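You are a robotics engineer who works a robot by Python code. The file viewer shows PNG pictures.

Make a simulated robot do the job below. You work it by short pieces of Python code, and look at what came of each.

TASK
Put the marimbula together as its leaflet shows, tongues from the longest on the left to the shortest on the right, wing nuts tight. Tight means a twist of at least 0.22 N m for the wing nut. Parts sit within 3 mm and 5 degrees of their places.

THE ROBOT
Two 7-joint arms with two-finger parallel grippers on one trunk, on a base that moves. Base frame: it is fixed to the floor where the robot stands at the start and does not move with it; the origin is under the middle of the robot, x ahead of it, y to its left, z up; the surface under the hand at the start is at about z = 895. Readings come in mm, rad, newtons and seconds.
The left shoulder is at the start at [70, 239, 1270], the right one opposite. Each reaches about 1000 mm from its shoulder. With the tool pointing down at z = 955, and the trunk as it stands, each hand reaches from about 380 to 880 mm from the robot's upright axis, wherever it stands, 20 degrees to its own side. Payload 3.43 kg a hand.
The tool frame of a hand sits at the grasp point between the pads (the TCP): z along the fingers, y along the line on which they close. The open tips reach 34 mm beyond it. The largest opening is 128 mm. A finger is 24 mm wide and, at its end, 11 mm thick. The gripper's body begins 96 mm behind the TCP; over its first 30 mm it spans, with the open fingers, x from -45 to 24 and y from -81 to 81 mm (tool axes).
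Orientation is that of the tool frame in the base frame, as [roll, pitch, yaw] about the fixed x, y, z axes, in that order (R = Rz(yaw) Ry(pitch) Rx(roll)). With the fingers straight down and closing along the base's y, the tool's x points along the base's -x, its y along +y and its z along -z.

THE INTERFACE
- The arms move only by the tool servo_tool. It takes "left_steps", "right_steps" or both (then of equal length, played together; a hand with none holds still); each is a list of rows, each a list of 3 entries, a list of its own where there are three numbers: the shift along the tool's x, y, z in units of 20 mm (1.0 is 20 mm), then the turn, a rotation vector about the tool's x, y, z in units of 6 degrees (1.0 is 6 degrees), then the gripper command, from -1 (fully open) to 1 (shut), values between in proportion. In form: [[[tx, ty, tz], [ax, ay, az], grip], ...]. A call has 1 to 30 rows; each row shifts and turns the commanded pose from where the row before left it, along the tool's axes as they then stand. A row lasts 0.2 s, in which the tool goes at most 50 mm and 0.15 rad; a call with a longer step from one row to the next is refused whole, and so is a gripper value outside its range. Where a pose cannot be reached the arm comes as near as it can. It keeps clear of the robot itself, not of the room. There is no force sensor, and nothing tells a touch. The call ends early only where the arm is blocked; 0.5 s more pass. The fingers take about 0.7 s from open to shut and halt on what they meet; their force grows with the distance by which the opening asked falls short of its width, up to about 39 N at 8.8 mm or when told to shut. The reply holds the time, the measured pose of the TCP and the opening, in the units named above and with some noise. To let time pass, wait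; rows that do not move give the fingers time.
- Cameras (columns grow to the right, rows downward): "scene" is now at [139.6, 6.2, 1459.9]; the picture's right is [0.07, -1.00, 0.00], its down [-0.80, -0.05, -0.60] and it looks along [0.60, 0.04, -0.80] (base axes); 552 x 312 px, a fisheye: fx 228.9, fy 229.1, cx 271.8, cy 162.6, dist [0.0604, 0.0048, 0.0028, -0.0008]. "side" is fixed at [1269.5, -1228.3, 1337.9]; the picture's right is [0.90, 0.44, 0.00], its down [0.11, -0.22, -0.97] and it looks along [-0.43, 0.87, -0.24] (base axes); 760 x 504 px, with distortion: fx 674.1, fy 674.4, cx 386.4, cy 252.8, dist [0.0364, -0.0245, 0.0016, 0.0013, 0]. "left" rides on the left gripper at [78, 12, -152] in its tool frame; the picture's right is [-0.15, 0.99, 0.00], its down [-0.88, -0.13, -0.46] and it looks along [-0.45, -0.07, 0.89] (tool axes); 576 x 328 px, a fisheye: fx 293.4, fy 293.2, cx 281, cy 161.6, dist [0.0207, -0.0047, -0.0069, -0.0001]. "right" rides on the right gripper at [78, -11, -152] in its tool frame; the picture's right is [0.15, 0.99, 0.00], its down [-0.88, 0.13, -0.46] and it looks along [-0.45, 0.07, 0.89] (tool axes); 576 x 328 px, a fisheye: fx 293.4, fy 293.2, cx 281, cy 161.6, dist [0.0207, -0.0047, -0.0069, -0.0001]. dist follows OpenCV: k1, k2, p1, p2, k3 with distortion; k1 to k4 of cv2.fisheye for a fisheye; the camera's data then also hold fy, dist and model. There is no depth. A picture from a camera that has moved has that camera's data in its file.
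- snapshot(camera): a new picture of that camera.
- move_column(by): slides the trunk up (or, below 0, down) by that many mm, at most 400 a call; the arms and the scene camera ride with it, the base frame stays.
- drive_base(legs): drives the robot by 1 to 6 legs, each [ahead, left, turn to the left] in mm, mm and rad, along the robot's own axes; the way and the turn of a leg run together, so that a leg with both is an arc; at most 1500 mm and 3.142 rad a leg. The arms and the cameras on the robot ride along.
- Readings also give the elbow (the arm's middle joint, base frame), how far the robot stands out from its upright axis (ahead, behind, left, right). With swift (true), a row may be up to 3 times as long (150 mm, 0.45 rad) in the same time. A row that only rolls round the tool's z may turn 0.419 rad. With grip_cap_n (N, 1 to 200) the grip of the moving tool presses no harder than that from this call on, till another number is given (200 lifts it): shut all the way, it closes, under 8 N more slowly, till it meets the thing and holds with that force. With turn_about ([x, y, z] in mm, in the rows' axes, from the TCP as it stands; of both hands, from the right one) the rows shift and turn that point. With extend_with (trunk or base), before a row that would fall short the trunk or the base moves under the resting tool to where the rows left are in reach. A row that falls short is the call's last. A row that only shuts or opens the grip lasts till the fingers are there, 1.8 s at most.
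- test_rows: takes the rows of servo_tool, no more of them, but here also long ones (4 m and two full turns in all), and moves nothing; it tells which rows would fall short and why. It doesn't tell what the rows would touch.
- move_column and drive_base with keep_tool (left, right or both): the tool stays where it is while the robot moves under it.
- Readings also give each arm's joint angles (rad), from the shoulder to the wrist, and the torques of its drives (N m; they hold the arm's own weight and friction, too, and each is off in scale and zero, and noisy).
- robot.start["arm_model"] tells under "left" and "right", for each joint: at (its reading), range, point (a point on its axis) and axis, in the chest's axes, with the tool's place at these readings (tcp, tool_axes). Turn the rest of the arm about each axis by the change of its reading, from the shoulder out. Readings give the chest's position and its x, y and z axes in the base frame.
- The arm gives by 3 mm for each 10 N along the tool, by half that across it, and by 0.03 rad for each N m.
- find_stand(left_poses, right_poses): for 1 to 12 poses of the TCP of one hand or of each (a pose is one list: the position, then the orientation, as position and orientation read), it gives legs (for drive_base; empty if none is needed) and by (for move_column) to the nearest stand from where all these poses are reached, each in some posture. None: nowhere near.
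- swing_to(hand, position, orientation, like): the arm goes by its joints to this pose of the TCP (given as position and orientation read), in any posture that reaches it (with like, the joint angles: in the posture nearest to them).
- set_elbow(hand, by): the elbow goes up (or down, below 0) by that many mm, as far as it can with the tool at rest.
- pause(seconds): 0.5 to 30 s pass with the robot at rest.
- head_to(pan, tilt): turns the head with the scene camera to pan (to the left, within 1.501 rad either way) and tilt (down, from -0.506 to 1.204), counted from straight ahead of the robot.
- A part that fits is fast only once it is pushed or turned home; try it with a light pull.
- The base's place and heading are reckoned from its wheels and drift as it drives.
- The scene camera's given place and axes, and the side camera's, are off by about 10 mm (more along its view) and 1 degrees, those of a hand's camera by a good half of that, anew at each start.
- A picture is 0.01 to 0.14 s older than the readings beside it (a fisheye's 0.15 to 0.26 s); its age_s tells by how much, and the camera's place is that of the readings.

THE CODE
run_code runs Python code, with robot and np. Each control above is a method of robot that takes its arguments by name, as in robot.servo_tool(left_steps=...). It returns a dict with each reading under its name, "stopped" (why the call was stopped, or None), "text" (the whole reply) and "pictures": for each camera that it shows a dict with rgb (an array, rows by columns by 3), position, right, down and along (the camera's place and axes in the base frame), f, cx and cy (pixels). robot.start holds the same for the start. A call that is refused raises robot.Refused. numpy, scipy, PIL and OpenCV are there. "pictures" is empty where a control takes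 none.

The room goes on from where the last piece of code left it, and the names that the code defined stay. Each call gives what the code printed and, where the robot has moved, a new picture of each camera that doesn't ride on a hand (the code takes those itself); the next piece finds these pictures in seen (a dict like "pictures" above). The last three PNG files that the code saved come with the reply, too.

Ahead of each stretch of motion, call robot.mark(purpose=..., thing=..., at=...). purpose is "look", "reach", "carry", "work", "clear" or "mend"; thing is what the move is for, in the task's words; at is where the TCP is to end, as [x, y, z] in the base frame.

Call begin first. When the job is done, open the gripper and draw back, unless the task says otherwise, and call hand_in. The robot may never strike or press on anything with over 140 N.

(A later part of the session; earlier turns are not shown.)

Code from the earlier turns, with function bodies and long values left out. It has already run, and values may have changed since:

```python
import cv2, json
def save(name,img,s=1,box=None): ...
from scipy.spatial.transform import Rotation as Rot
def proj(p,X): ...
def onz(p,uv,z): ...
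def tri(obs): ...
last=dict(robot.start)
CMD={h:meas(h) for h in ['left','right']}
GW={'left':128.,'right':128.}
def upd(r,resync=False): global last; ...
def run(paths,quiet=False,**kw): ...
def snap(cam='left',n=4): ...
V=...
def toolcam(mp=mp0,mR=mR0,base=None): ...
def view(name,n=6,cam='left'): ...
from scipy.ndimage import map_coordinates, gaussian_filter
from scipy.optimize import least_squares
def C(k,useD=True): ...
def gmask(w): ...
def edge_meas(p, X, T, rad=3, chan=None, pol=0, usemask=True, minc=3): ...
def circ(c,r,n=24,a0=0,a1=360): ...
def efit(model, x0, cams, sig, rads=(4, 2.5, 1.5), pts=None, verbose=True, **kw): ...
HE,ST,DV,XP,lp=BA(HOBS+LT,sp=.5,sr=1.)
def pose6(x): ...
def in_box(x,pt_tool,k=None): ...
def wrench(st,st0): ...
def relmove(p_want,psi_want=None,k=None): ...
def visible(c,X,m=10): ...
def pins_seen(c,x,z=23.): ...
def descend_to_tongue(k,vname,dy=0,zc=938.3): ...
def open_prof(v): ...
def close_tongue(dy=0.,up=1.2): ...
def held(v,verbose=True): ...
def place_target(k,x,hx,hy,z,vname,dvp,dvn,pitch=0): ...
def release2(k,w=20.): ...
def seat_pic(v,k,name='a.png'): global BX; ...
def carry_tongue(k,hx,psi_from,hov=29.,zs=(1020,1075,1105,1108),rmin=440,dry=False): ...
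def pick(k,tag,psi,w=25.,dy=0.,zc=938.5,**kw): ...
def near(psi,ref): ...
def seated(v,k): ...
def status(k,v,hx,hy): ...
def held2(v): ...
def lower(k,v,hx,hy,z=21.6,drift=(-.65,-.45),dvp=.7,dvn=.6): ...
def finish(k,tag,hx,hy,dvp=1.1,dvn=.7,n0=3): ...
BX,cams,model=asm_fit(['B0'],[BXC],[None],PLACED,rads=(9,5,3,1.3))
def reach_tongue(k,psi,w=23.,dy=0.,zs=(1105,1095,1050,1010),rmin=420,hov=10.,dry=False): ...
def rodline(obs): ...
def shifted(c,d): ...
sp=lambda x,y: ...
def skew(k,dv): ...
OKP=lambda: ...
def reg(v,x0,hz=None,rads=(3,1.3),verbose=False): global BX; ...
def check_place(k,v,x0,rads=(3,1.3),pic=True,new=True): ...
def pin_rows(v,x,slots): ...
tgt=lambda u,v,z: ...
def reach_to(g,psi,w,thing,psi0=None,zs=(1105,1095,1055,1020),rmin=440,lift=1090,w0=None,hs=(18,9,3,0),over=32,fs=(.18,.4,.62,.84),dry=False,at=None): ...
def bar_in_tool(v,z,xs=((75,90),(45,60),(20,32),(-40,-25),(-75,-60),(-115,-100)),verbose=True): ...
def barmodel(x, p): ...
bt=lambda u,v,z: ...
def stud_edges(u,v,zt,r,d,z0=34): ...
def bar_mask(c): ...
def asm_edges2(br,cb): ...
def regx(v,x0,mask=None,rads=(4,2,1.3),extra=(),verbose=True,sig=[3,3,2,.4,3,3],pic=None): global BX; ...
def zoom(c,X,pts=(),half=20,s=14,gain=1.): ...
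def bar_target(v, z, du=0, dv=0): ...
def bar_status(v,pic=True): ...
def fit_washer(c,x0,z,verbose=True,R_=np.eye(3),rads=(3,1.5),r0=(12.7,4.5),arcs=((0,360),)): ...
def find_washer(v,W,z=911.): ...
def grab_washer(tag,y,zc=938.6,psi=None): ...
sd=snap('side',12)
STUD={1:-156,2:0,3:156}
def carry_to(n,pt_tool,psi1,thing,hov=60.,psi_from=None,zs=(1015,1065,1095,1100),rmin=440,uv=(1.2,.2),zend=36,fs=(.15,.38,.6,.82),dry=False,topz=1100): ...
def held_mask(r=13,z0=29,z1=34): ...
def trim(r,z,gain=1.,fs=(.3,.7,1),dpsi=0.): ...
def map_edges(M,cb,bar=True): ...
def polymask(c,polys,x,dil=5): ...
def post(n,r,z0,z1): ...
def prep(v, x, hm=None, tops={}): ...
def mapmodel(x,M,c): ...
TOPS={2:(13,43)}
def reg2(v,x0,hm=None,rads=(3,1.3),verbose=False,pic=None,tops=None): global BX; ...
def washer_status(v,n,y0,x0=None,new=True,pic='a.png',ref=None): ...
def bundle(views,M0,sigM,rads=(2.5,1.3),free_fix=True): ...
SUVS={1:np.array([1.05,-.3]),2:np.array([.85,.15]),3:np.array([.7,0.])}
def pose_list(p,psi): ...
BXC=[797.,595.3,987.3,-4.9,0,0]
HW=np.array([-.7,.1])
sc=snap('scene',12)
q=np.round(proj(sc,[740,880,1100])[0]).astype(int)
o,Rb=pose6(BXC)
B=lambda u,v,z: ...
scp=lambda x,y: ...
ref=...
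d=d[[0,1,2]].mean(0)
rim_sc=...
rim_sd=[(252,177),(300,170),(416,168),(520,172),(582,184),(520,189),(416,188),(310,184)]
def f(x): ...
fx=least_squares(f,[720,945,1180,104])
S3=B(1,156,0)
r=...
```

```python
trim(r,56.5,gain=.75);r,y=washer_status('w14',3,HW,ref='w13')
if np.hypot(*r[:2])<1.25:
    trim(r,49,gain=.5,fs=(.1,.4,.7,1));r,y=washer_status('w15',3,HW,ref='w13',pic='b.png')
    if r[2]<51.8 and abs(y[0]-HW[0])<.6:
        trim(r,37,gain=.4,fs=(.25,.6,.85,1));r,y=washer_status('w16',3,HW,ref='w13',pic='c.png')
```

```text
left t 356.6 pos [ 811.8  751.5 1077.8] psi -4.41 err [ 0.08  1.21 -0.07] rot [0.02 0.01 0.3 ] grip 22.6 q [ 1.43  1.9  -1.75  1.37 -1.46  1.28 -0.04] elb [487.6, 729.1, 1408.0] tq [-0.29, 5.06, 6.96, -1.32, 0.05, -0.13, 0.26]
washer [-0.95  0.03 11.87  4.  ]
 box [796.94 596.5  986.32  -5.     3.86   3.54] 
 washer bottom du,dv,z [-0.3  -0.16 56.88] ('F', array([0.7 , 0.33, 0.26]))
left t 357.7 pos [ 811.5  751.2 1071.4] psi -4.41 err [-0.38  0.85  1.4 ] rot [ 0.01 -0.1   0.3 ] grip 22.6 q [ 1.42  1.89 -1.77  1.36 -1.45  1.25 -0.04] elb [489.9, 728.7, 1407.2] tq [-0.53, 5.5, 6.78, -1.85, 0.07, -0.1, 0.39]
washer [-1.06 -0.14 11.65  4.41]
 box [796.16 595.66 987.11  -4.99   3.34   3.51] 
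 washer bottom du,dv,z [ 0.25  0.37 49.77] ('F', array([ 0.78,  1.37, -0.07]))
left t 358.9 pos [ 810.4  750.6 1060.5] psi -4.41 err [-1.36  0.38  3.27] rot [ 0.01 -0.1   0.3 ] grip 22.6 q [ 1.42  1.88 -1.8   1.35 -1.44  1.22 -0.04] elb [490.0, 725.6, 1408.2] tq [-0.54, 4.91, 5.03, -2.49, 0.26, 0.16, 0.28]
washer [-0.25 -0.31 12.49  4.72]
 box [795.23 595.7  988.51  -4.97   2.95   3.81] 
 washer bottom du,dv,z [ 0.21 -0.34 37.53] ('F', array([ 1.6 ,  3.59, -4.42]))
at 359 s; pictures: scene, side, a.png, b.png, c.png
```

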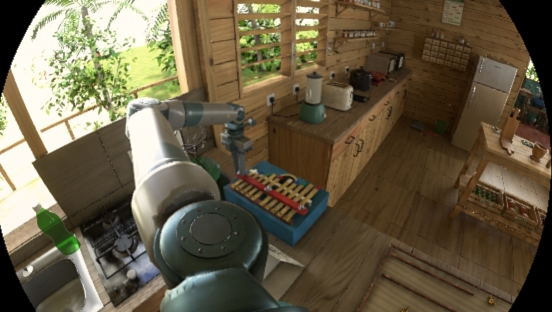

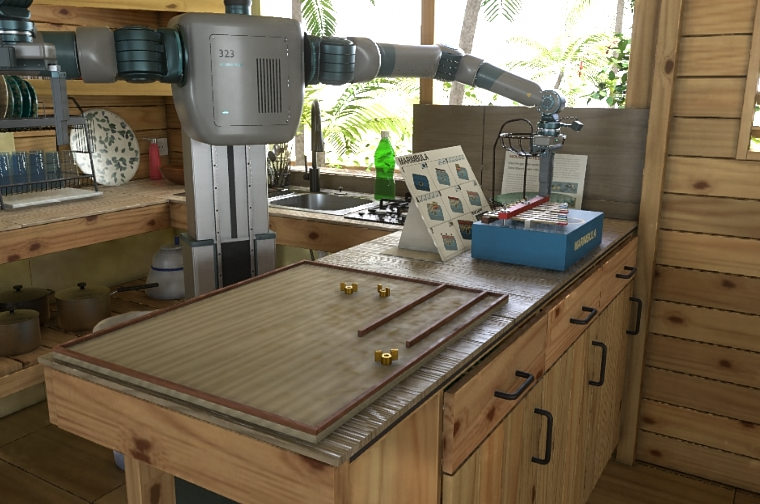

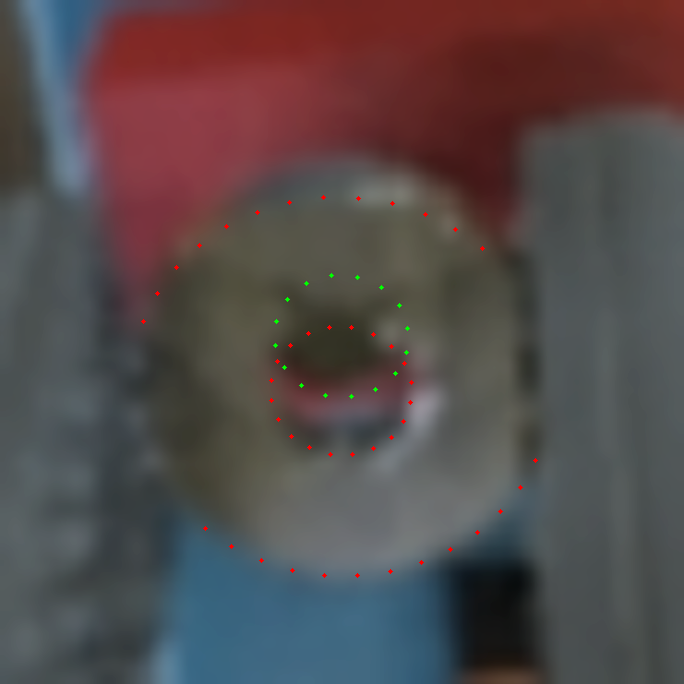

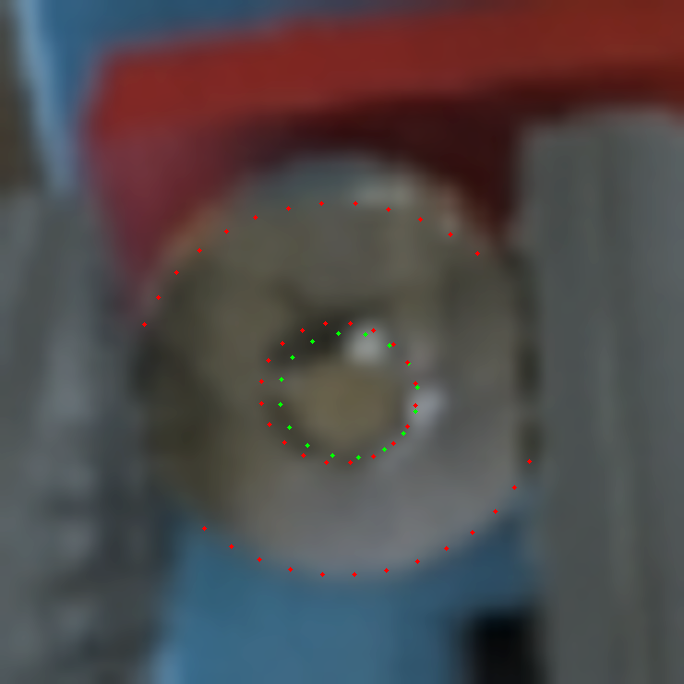

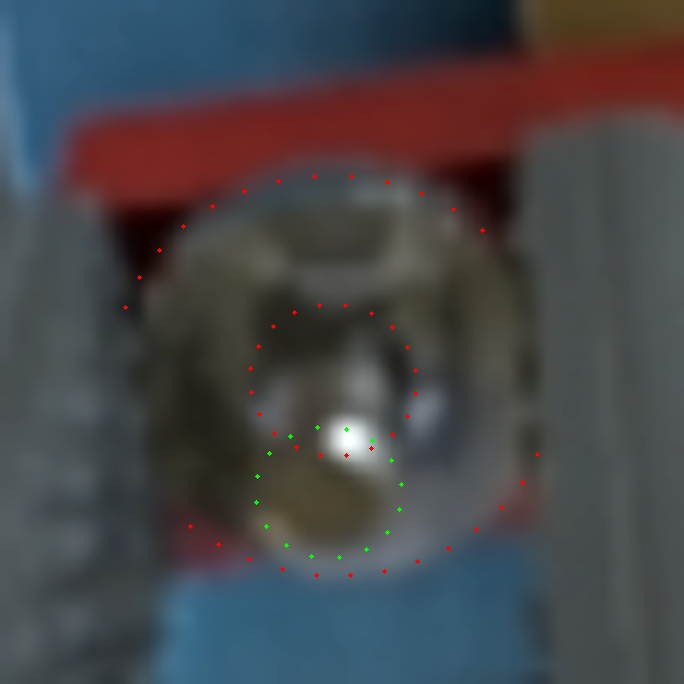

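```python
p,R=CMD['left'];robot.mark(purpose='clear',thing='washer',at=[float(a) for a in p+[0,0,40]])
run({'left':[(p+[0,0,.5],R,32),(p+[0,0,2],R,32)]});view('w17');TOPS[3]=(13,43)
NUT={1:np.array([588.,-27]),2:np.array([660.,-10]),3:np.array([835.,-333])}
rows=[];NV={}
for n in NUT:
    L=[]
    for v in V:
        if V[v]['rgb'].shape[1]!=576: continue
        c=C(v);c['mask']=gmask(V[v]['state']['left_grip_width']);X=np.r_[NUT[n],918]
        if visible(c,[X+[a,b,0] for a in(-22,22) for b in(-22,22)]).all(): L.append((np.linalg.norm(c['position']-X),v))
    L.sort();seen_=[];ims=[]
    for d_,v in L:
        if v[:2] in [s[:2] for s in seen_]: continue
        seen_.append(v);im=zoom(C(v),np.r_[NUT[n],918],half=40,s=4,gain=1.3);cv2.putText(im,'%s %d'%(v,d_),(3,14),0,.5,(255,255,0),1);ims.append(im)
        if len(ims)==5: break
    NV[n]=seen_
    while len(ims)<5: ims.append(ims[0]*0)
    rows.append(np.hstack(ims))
save('a.png',np.vstack(rows));print(NV)
```

```text
left t 359.9 pos [ 810.2  750.5 1060.5] psi -4.70 err [-1.56  0.28  1.27] rot [-0.05  0.02  0.01] grip 31.7 q [ 1.42  1.88 -1.79  1.36 -1.44  1.22 -0.05] elb [492.0, 729.5, 1409.5] tq [-1.07, 6.38, 6.53, -2.04, -0.11, 0.03, 0.42]
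{1: ['bL1', 'rS2', 't1', 's0', 'w37'], 2: ['rS2', 'gL1', 'wb0', 't1', 's0'], 3: ['yL2', 'br1', 't2', 't1', 's1']}
at 360 s; pictures: scene, side, a.png
```

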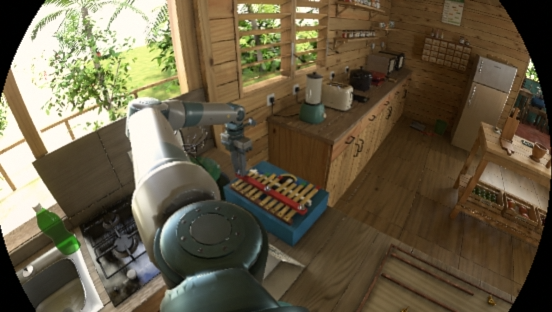

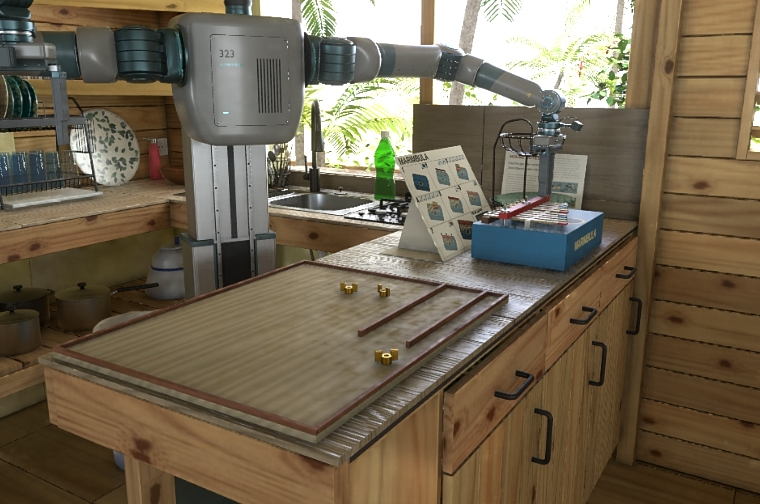

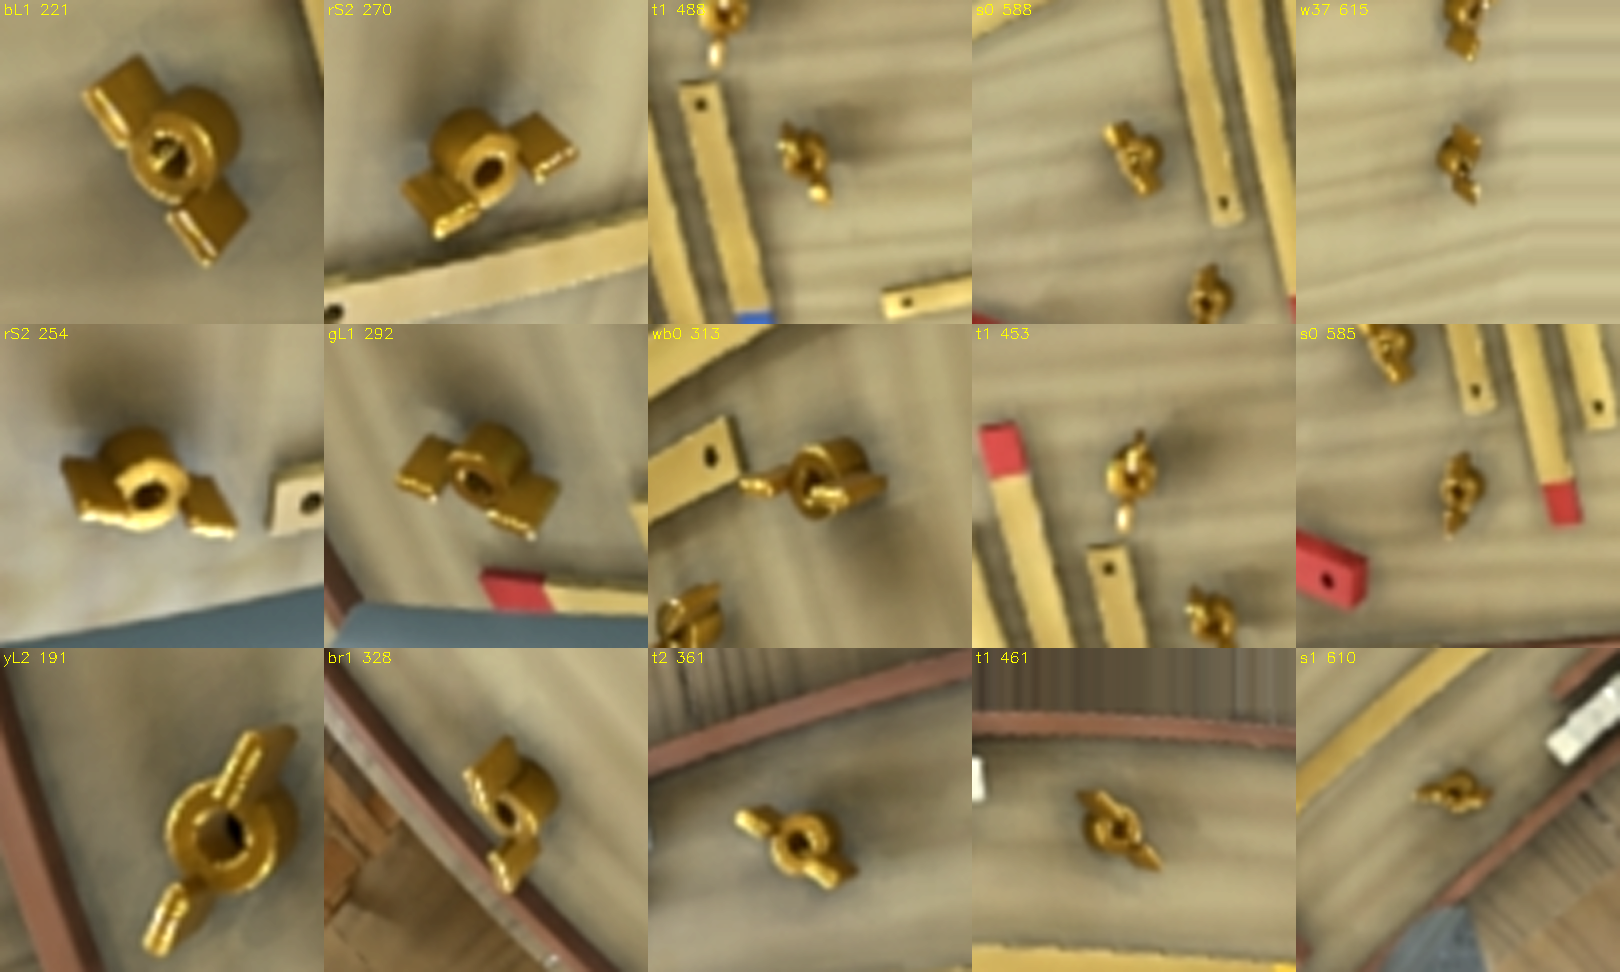

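```python
from scipy.optimize import minimize
def nut_parts(S):
    Rh,H,r0,r1,t,z0,z1=S;hub=np.vstack([circ((0,0,z),Rh,32)[0] for z in(0,H)])
    return [hub]+[np.array([(sg*r,y,z) for r in(r0,r1) for y in(-t/2,t/2) for z in(z0,z1)]) for sg in(-1,1)]
def nut_render(c,o,R,S,win,ss=4):
    x0,y0,w,h=win;im=np.zeros((h*ss,w*ss),np.uint8)
    for P_ in nut_parts(S):
        uv=((proj(c,P_@R.T+o)-[x0,y0]+.5)*ss-.5)*16;cv2.fillConvexPoly(im,cv2.convexHull(np.round(uv).astype(np.int32)),255,cv2.LINE_AA,4)
    im=cv2.erode(im,np.ones((2,2),np.uint8)) if False else im
    return gaussian_filter(cv2.resize(im.astype(np.float32)/255,(w,h),interpolation=cv2.INTER_AREA),.7)
def gold(rgb):
    f=rgb.astype(np.float32);g=(f[...,0]-f[...,2])/(f[...,0]+f[...,2]+12);hi=np.clip((f[...,0]-185)/40,0,1)*np.clip((f[...,0]-f[...,2]-25)/30,0,1)
    return np.maximum(np.clip((g-.24)/.30,0,1),hi)
Rz_=lambda a:Rot.from_euler('z',a,degrees=True).as_matrix()
obs=[('bL1',1),('rS2',1),('rS2',2),('gL1',2),('yL2',3),('br1',3)];O=[]
for v,n in obs:
    c=C(v);q_=np.round(proj(c,np.r_[NUT[n],918])[0]).astype(int);win=(max(0,q_[0]-42),max(0,q_[1]-42),84,84);G=gold(c['rgb'][win[1]:win[1]+84,win[0]:win[0]+84])
    nl,lab,st,ce=cv2.connectedComponentsWithStats((G>.4).astype(np.uint8));i=1+np.argmin([np.hypot(*(ce[j]-42))+(1e3 if st[j,4]<150 else 0) for j in range(1,nl)]);m=cv2.dilate((lab==i).astype(np.uint8),np.ones((5,5),np.uint8))
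    O.append((c,win,G*m,onz(c,ce[i]+win[:2],917)))
S0n=np.array([9,12,8,21,3.5,5,22.]);poses=[]
for (c,win,G,H) in O:
    best=min([(np.abs(nut_render(c,np.r_[H[:2],906.7],Rz_(a),S0n,win)-G).sum(),a) for a in range(-90,90,5)]);poses+=[H[0],H[1],best[1]]
def fN(x): return np.concatenate([(nut_render(c,np.r_[x[3*i:3*i+2],906.7],Rz_(x[3*i+2]),x[-7:],win)-G).ravel() for i,(c,win,G,H) in enumerate(O)])
def lsq_fd(f,x,st,it=12):
    x=np.array(x,float);st=np.array(st,float)
    for _ in range(it):
        r=f(x);w=1/np.sqrt(1+(r/.4)**2);J=np.array([(f(x+np.eye(len(x))[j]*st[j])-f(x-np.eye(len(x))[j]*st[j]))/2*w for j in range(len(x))]).T
        d=-np.linalg.solve(J.T@J+1e-3*np.eye(len(x)),J.T@(r*w));x+=np.clip(d,-4,4)*st
        if np.abs(d).max()<.03: break
    return x
xn=lsq_fd(fN,np.r_[poses,S0n],np.r_[np.tile([.4,.4,2],6),[.3]*7]);print(xn[:-7].reshape(-1,3),xn[-7:])
ims=[]
for i,(c,win,G,H) in enumerate(O):
    im=cv2.resize(c['rgb'][win[1]:win[1]+84,win[0]:win[0]+84],None,fx=6,fy=6,interpolation=cv2.INTER_CUBIC)
    for P_ in nut_parts(xn[-7:]):
        uv=(proj(c,P_@Rz_(xn[3*i+2]).T+np.r_[xn[3*i:3*i+2],906.7])-win[:2]+.5)*6-.5;cv2.polylines(im,[cv2.convexHull(np.round(uv).astype(np.int32))],True,(0,255,255),1)
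    ims.append(im)
save('a.png',np.vstack([np.hstack(ims[:3]),np.hstack(ims[3:])]))
```

```text
[[ 586.82  -24.33   15.94]
 [ 587.44  -24.72   16.42]
 [ 663.19   -9.52  -25.45]
 [ 660.96  -11.02  -23.26]
 [ 827.13 -325.43   39.31]
 [ 826.8  -328.13   39.4 ]] [ 8.43 11.97  7.65 18.07  2.13  4.73 20.27]
at 360 s; pictures: a.png
```

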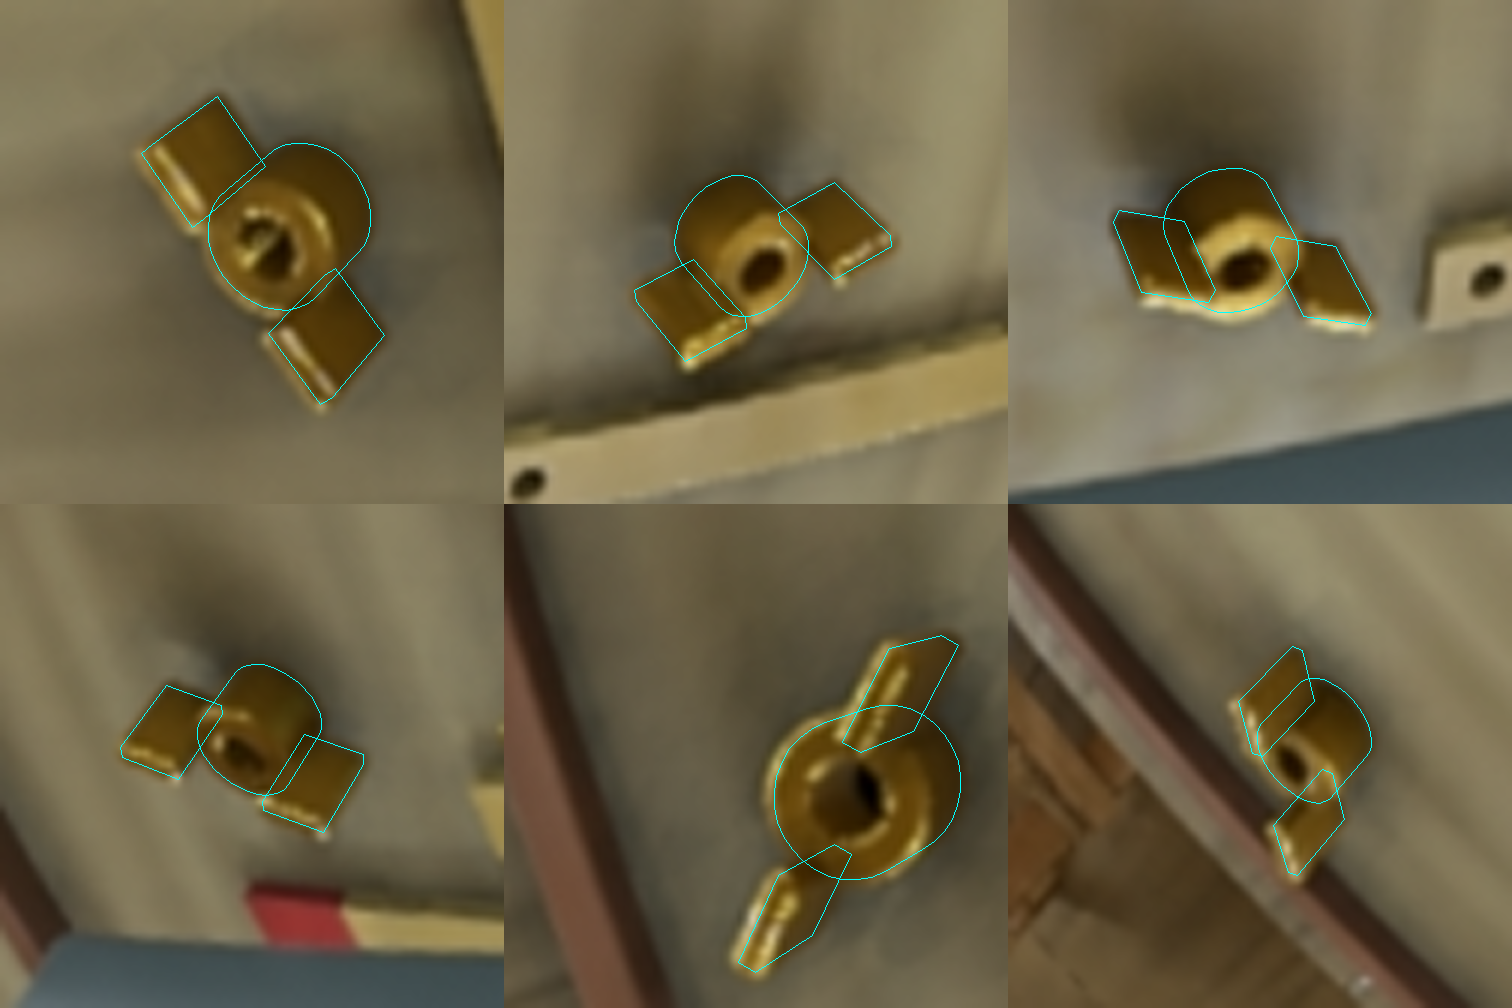

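```python
NUT={1:np.array([587.,-24.5,16.]),2:np.array([662.,-10,-24.4]),3:np.array([827.,-326.5,39.4])}
NS=np.array([8.9,12.8,7.6,18.6,2.9,4.6,21.5])
N=NUT[2]
if reach_to([N[0]-1,N[1]+.5,960],N[2],38,'wing nut',zs=(1100,1088,1055,1020),lift=1092,at=[N[0],N[1],940]):
    view('n20',n=8);c=C('n20');save('b.png',V['n20']['rgb'],2);save('a.png',zoom(c,[N[0],N[1],918],half=45,s=10,gain=1.2))
```

```text
22 every row is in reach
left t 366.1 pos [660.8  -9.  959.5] psi -24.18 err [-0.2  0.5 -0.5] rot [ 0.07 -0.35  0.22] grip 37.8 q [ 1.24  0.6  -1.71  1.91 -1.95  1.37  1.54] elb [753.2, 306.9, 1275.1] tq [23.46, 3.55, 6.15, 1.77, -0.1, -0.03, 0.31]
at 366 s; pictures: scene, side, b.png, a.png
```

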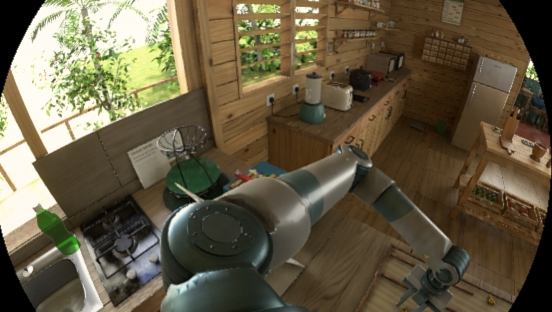

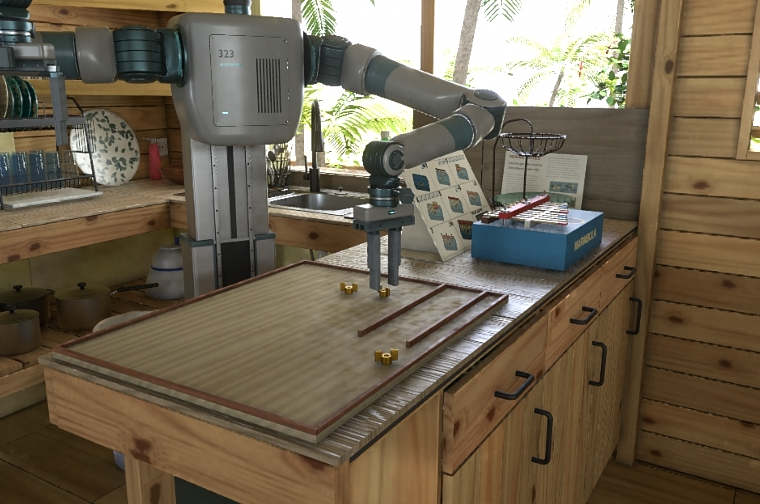

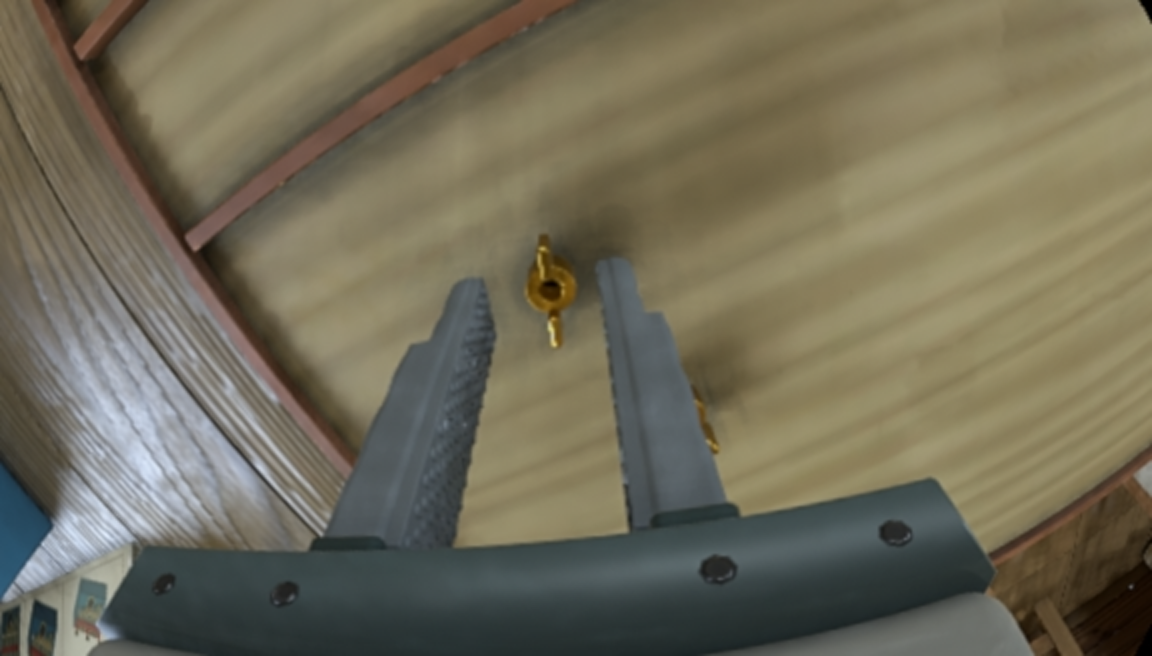

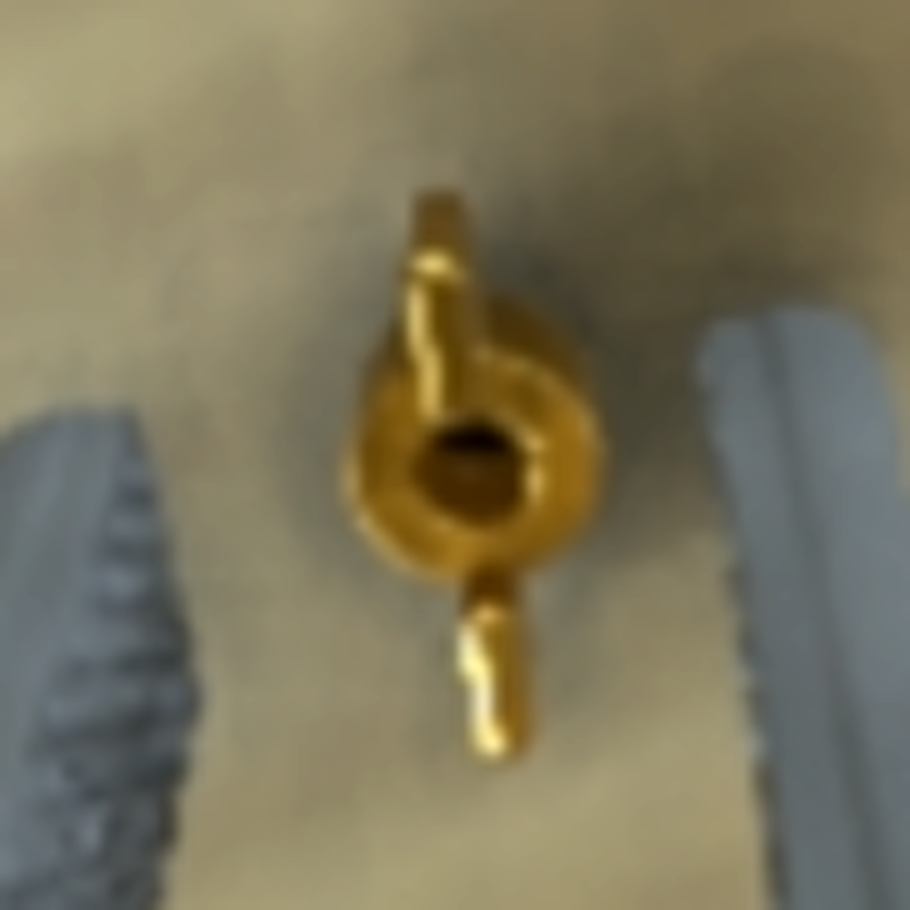

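```python
def nut_edges(c,o,R,S,hole=True,hide=None):
    # silhouette sample points (nut axes) with tangents for the camera c
    Rh,H,r0,r1,t,z0,z1=S;parts=nut_parts(S);hulls=[];idx=[]
    for P_ in parts:
        uv=proj(c,P_@R.T+o).astype(np.float32);i=cv2.convexHull(uv,returnPoints=False)[:,0];idx.append(i);hulls.append(uv[i])
    X=[];T=[];lab=[]
    for j,(P_,i) in enumerate(zip(parts,idx)):
        for a,b in zip(i,np.roll(i,-1)):
            L=np.linalg.norm(hulls[j][list(i).index(a)]-hulls[j][list(i).index(b)]);n=max(1,int(L/2.))
            if j and L<2: continue
            for f in (np.arange(n)+.5)/n:
                q=P_[a]+f*(P_[b]-P_[a]);u=tuple(map(float,proj(c,R@q+o)[0]))
                if all(cv2.pointPolygonTest(hulls[m],u,True)<-1.5 for m in range(3) if m!=j): X.append(q);T.append((P_[b]-P_[a])/np.linalg.norm(P_[b]-P_[a]));lab.append(j)
    if hole:
        a,t_=circ((0,0,H),4.1,18)
        for q,tt in zip(a,t_):
            u=tuple(map(float,proj(c,R@q+o)[0]))
            if all(cv2.pointPolygonTest(hulls[m],u,True)<-1.2 for m in(1,2)): X.append(q);T.append(tt);lab.append(3)
    return np.array(X),np.array(T),np.array(lab)
def fit_nut(c,x0,sig=(3,3,.01,8),up=np.eye(3),rads=(3,1.5),S=None,hole=True,usemask=True,verbose=True):
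    # x: centre of the nut's bottom (3), bearing; up: axes in which the nut's z is up
    S=NS if S is None else S;x=np.array(x0,float)
    for rr in rads:
        X,T,lab=nut_edges(c,x[:3],up@Rz_(x[3]),S,hole)
        def m(y,p): R=up@Rz_(y[3]);return X@R.T+y[:3],T@R.T
        xs=x.copy();x=efit(m,xs,[c],sig,rads=(rr,),verbose=False,usemask=usemask)
    mm,nn,ok=edge_meas(c,*m(x,c),rad=1.5,usemask=usemask);e=((proj(c,m(x,c)[0])-mm)*nn).sum(1)[ok]
    if verbose: print('nut',x,'n',ok.sum(),'med %.2f'%np.median(np.abs(e)))
    return x,m(x,c)[0][ok]
# sizes from the close views
vs=[('n20',[660.5,-9.5,906.7,-24.4]),('yL2',[827.1,-325.4,906.7,39.3]),('bL1',[586.8,-24.3,906.7,16]),('rS2',[587.4,-24.7,906.7,16.4]),('rS2',[663.2,-9.5,906.7,-25.4])]
def size_fit(S):
    cs=[];P0=[]
    for v,x0 in vs:
        c=C(v);c['mask']=gmask(V[v]['state']['left_grip_width']);x,_=fit_nut(c,x0,S=S,verbose=False);X,T,lab=nut_edges(c,x[:3],Rz_(x[3]),S);c['nX']=(X,T,lab);c['i']=len(cs);cs.append(c);P0+=list(x)
    def warp(X,lab,S2):
        X=X.copy();h=lab==0;X[h,:2]*=S2[0]/S[0];X[h|(lab==3),2]*=S2[1]/S[1];w=(lab==1)|(lab==2)
        X[w,0]=np.sign(X[w,0])*np.interp(np.abs(X[w,0]),S[2:4],S2[2:4]);X[w,1]*=S2[4]/S[4];X[w,2]=np.interp(X[w,2],S[5:7],S2[5:7]);return X
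    def m(y,p):
        X,T,lab=p['nX'];z=y[4*p['i']:4*p['i']+4];R=Rz_(z[3]);return warp(X,lab,y[-7:])@R.T+z[:3],T@R.T
    y=efit(m,np.r_[P0,S],cs,np.r_[np.tile([2,2,.5,5],len(cs)),[1.]*7],rads=(2,1.3),verbose=False);return y
for _ in range(2): y=size_fit(NS);NS=y[-7:];print(NS)
c=C('n20');c['mask']=gmask(38);xN,X=fit_nut(c,[660.5,-9.5,906.7,-24.4]);z1=zoom(c,xN[:3]+[0,0,12],[(X,(0,255,255))],half=38,s=9)
UP=np.diag([1.,-1,-1])
def nut_in_hand(v,x0=(0,0,34,0),sig=(3,3,.01,8),**kw):
    tc=toolcam(HE['p'],HE['R'],V[v]);tc['mask']=gmask(V[v]['state']['left_grip_width']);x,X=fit_nut(tc,x0,sig,UP,**kw);return x,zoom(tc,[0,0,22],[(X,(0,255,255))],half=38,s=9,gain=1.2)
def down_to_nut(tag,xN,zc=938.6):
    p,Rc=relmove([xN[0],xN[1],940],xN[3],tag+'0');p0=CMD['left'][0];p[2]=zc;print(p-p0)
    run({'left':[(np.r_[p[:2],p0[2]+(p[2]-p0[2])*a],Rc,w) for a,w in((.15,36),(.45,32),(.75,28),(.93,28),(1,28))]});view(tag+'1',n=8);print(wrench(last,V[tag+'0']['state']));return nut_in_hand(tag+'1',rads=(4,2.5,1.5))
xh,z2=down_to_nut('n2',xN);save('a.png',np.hstack([z1,z2]))
```

```text
[ 9.   12.69  7.66 18.47  3.48  4.3  21.12]
[ 9.02 12.66  7.63 18.47  3.5   4.3  21.07]
nut [660.64 -10.83 906.7  -25.14] n 61 med 0.23
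[ -0.16  -1.83 -21.17]
left t 367.2 pos [662.7 -11.2 941.1] psi -25.10 err [1.64 0.   2.5 ] rot [-0.02  0.27  0.24] grip 28.6 q [ 1.22  0.59 -1.73  1.87 -1.96  1.33  1.5 ] elb [748.3, 307.9, 1271.1] tq [21.37, 1.29, 5.8, 0.53, -0.23, -0.46, 0.38]
[ 0.74 -4.91 -5.47  0.67  0.19  0.08]
nut [ 1.05  1.49 34.   -0.01] n 65 med 0.35
at 367 s; pictures: scene, side, a.png
```

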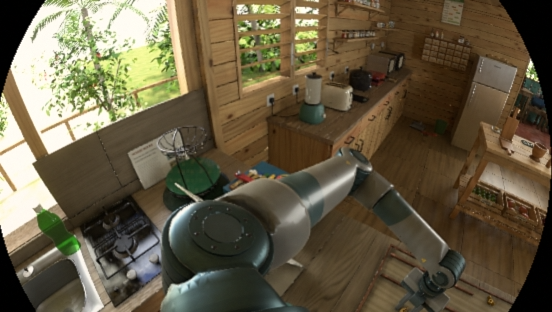

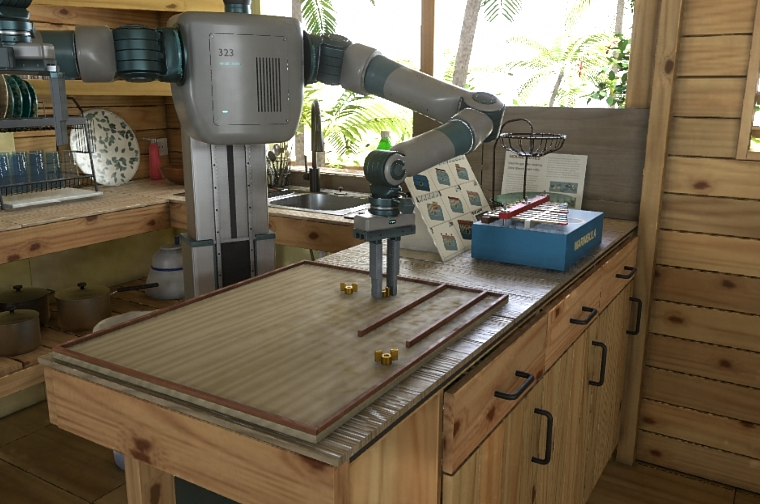

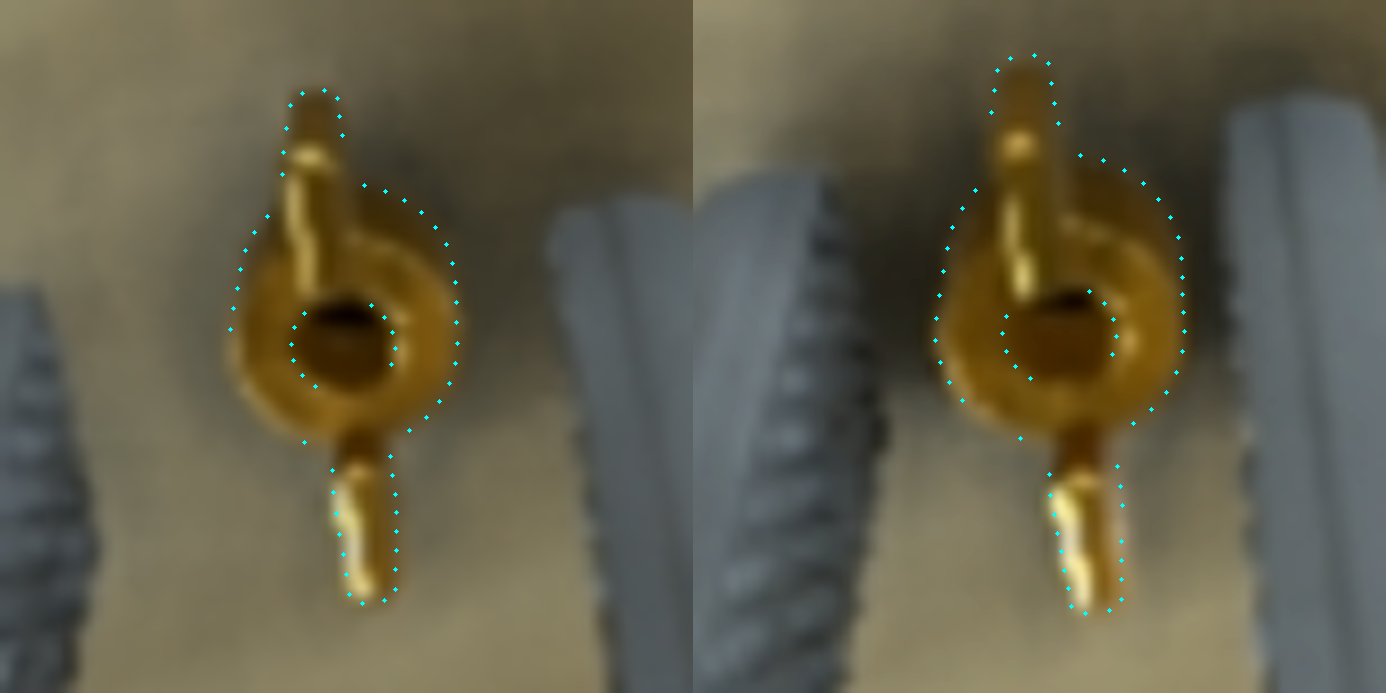

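```python
def close_nut(tag,xh,g=.7,up=1.2):
    p,R=CMD['left'];p1=p+R[:,0]*xh[0]*g+[0,0,up]
    run({'left':[(p1,R,GW['left']),(p1,R,0),(p1,R,0)]});view(tag+'2',n=8);x,z=nut_in_hand(tag+'2',x0=(xh[0]*.3,0,34,xh[3]));save('a.png',z);print(wrench(last,V[tag+'0']['state']));return x
HN=close_nut('n2',xh)
```

```text
left t 368.1 pos [661.8 -11.  940.2] psi -25.10 err [0.08 0.52 0.4 ] rot [0.17 0.12 0.24] grip 16.2 q [ 1.22  0.58 -1.73  1.87 -1.96  1.33  1.5 ] elb [750.3, 305.3, 1269.1] tq [20.61, 2.47, 5.53, 0.59, 0.06, -0.69, 0.34]
nut [-0.25  0.18 34.   -0.42] n 32 med 0.30
[ 0.98 -3.84 -6.27  0.33  0.6   0.04]
at 368 s; pictures: scene, side, a.png
```

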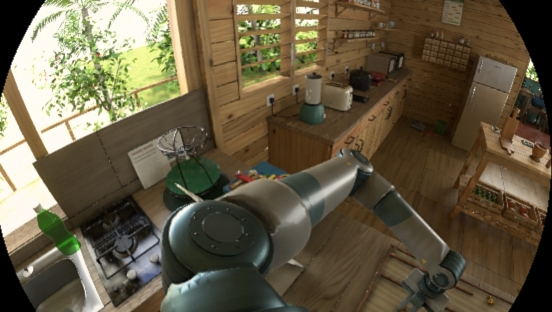

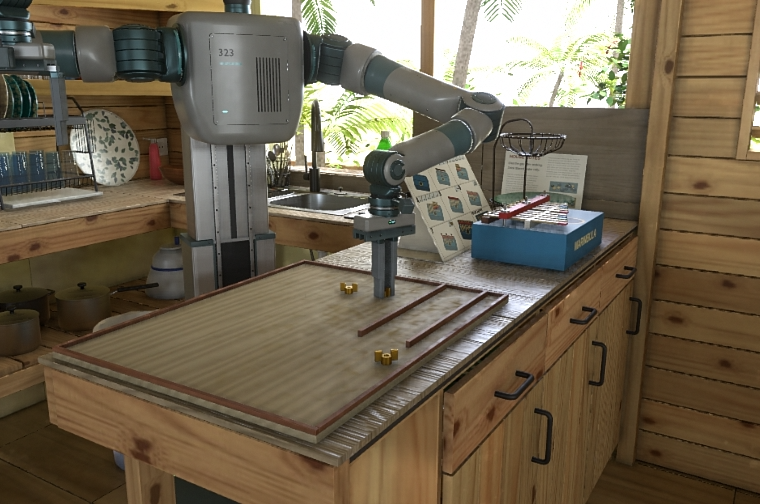

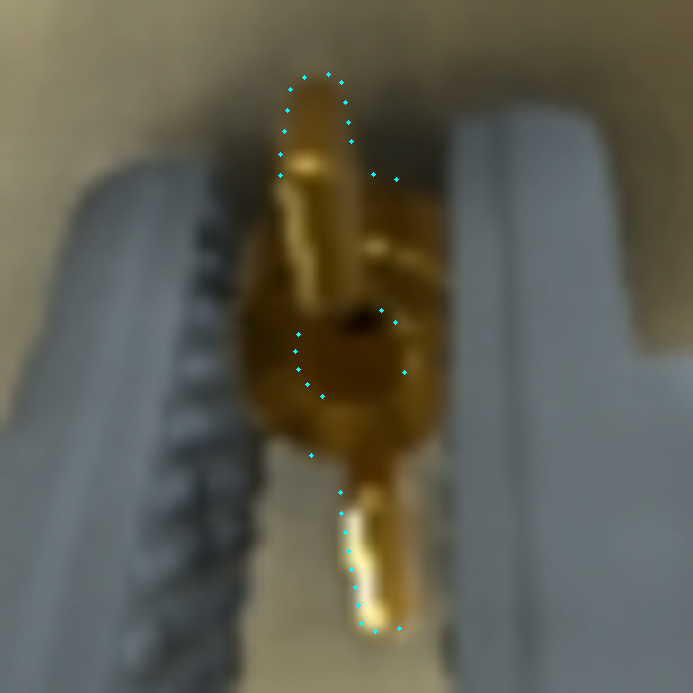

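```python
def nut_mask(c):
    tc=toolcam(HE['p'],HE['R']);q=np.zeros(c['rgb'].shape[:2],np.uint8);P_=np.vstack([circ((0,0,z),22,16)[0] for z in(12,38)])
    cv2.fillConvexPoly(q,cv2.convexHull(np.round(proj(tc,P_)).astype(np.int32)),255);return q
def nut_status(v,n,x0=None,new=True,pic='a.png',ref=None,hn=None):
    global HN
    if new: view(v,n=6)
    c=reg2(v,BX if x0 is None else x0,nut_mask,rads=(3,1.3) if x0 is None else (5,3,1.3),pic='c.png' if x0 is not None else None)
    x,z=nut_in_hand(v,x0=HN,rads=(2.5,1.5));hn=HN if hn is None else hn
    r=in_box(BX,[hn[:3]],v)[0]-[SUVS[n][0],STUD[n]+SUVS[n][1],0];st=V[v]['state'];print(' box',BX,'\n nut bottom du,dv,z',r,'t7',st['left_joint torques'][6], ('F',wrench(st,V[ref]['state'])) if ref else '')
    o,Rb=pose6(BX);save(pic,np.hstack([z,zoom(c,c['tcp']+c['Rt']@[0,0,22],[(circ((SUVS[n][0],STUD[n]+SUVS[n][1],54.3),3.9,16)[0]@Rb.T+o,(0,255,0))],half=38,s=9,gain=1.6)]))
    return r,x
BXC=[796.6,595.4,987.2,-4.95,0,0]
if carry_to(2,HN[:3],85.1,'wing nut',hov=61,zs=(1015,1070,1100,1103),rmin=440,zend=42,uv=(.9,.1),topz=1103):
    r,x=nut_status('n23',2,x0=BXC)
```

```text
20 every row is in reach
left t 374.1 pos [ 800.1  595.7 1083.1] psi 84.97 err [2.75 0.02 0.9 ] rot [-0.   -0.03 -0.13] grip 16.2 q [ 1.38  1.86 -1.68  1.78 -1.58  1.27  1.99] elb [503.3, 723.5, 1416.7] tq [1.68, 5.6, 7.53, -1.51, 0.0, -0.14, 0.31]
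nut [ 0.1   0.65 34.    0.54] n 29 med 0.40
 box [798.12 593.2  988.86  -4.93   4.05   2.53] 
 nut bottom du,dv,z [ 0.95  2.51 60.23] t7 0.31
at 374 s; pictures: scene, side, c.png, a.png
```

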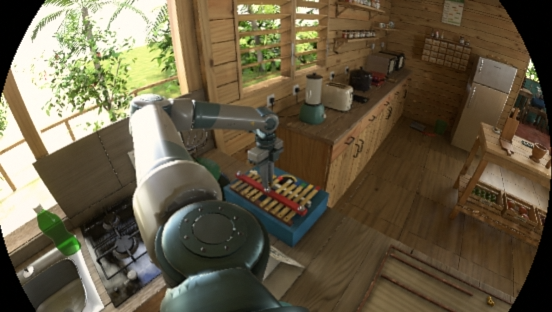

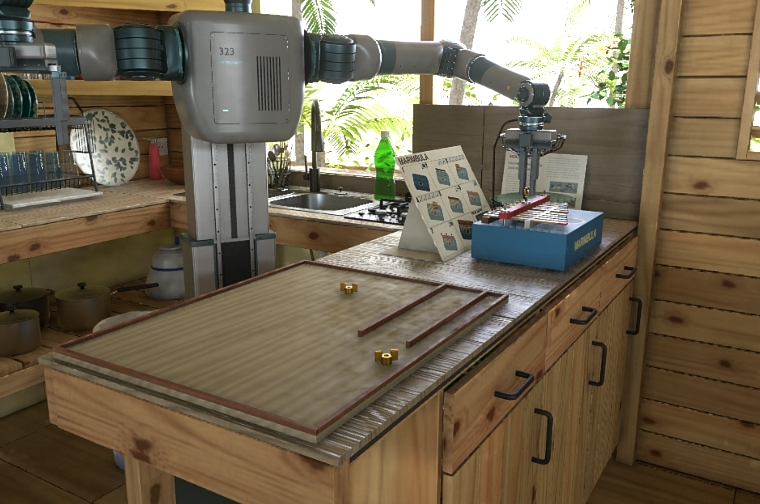

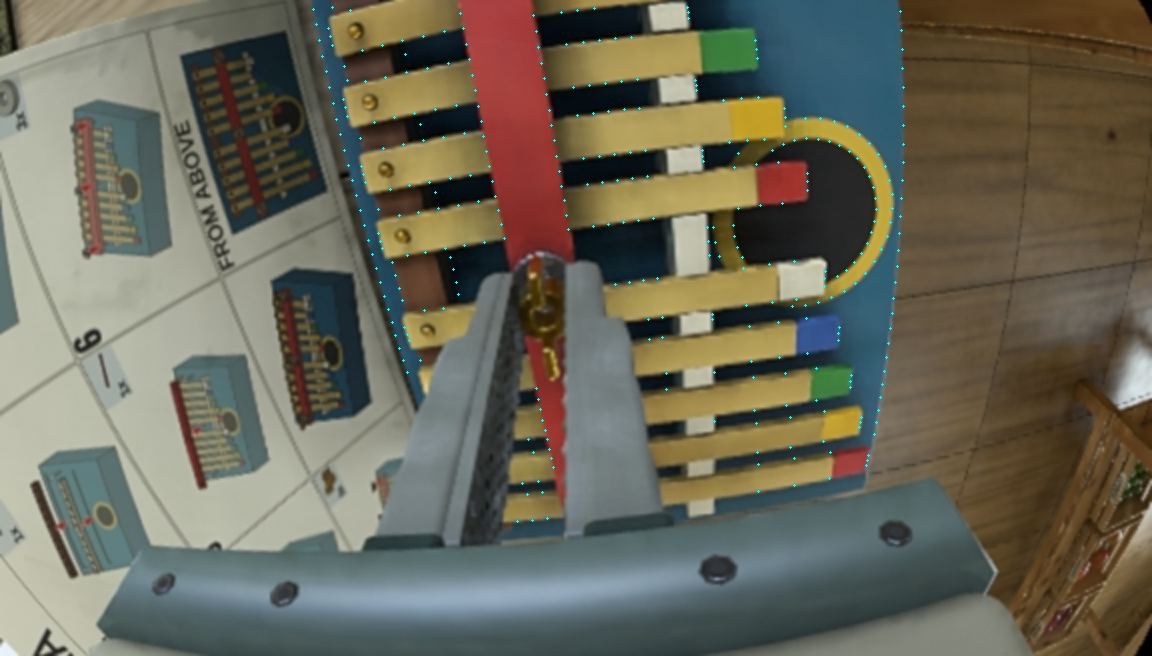

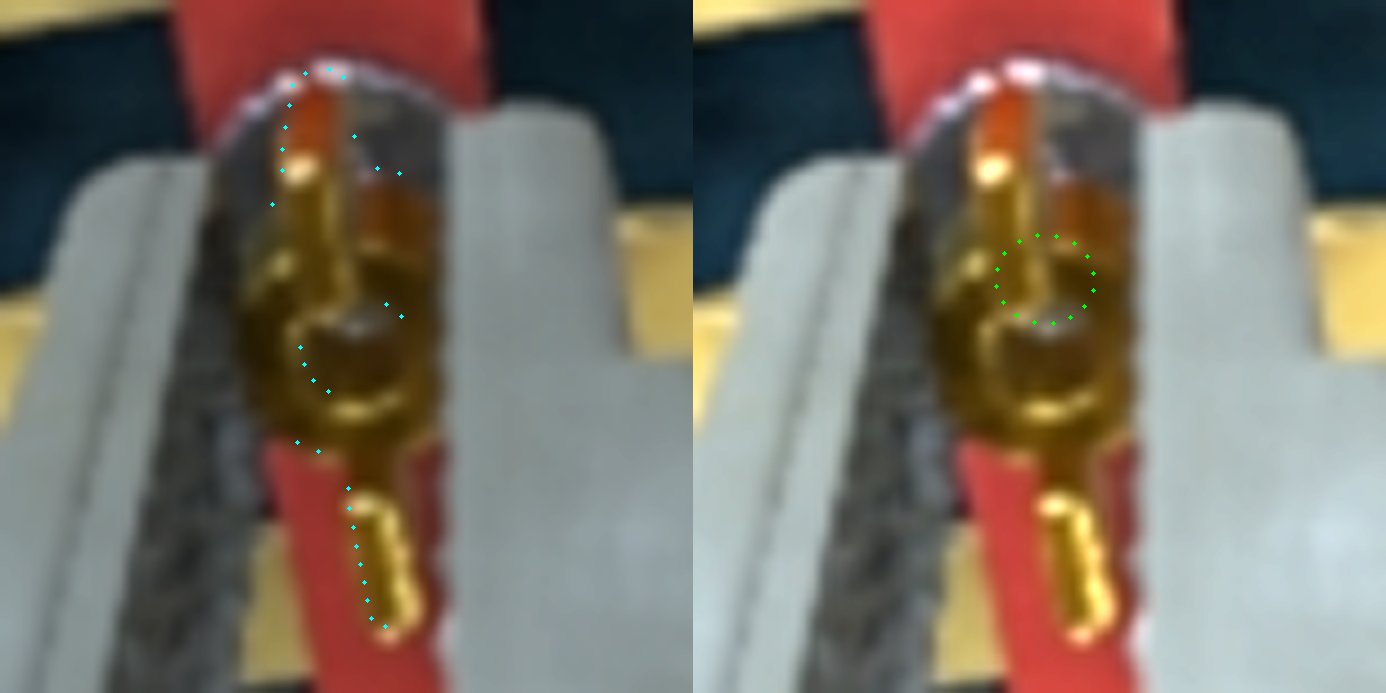

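```python
HN=np.array([-.3,.15,34,0.]);trim(r,56.3,gain=.75);r,x=nut_status('n24',2,ref='n23')
```

```text
left t 375.0 pos [ 795.9  595.4 1078.6] psi 84.97 err [-1.26  1.6   0.17] rot [-0.01 -0.03 -0.09] grip 16.2 q [ 1.37  1.86 -1.69  1.79 -1.58  1.25  2.  ] elb [503.3, 723.5, 1416.7] tq [2.16, 5.7, 7.15, -0.51, 0.12, -0.17, 0.25]
nut [-0.04  0.49 34.    1.44] n 28 med 0.46
 box [796.22 595.87 987.52  -5.03 -10.31   3.85] 
 nut bottom du,dv,z [-1.18 -1.53 57.07] t7 0.25 ('F', array([-1.86, -1.59, -0.46,  0.22, -0.38, -0.06]))
at 375 s; pictures: scene, side, a.png
```

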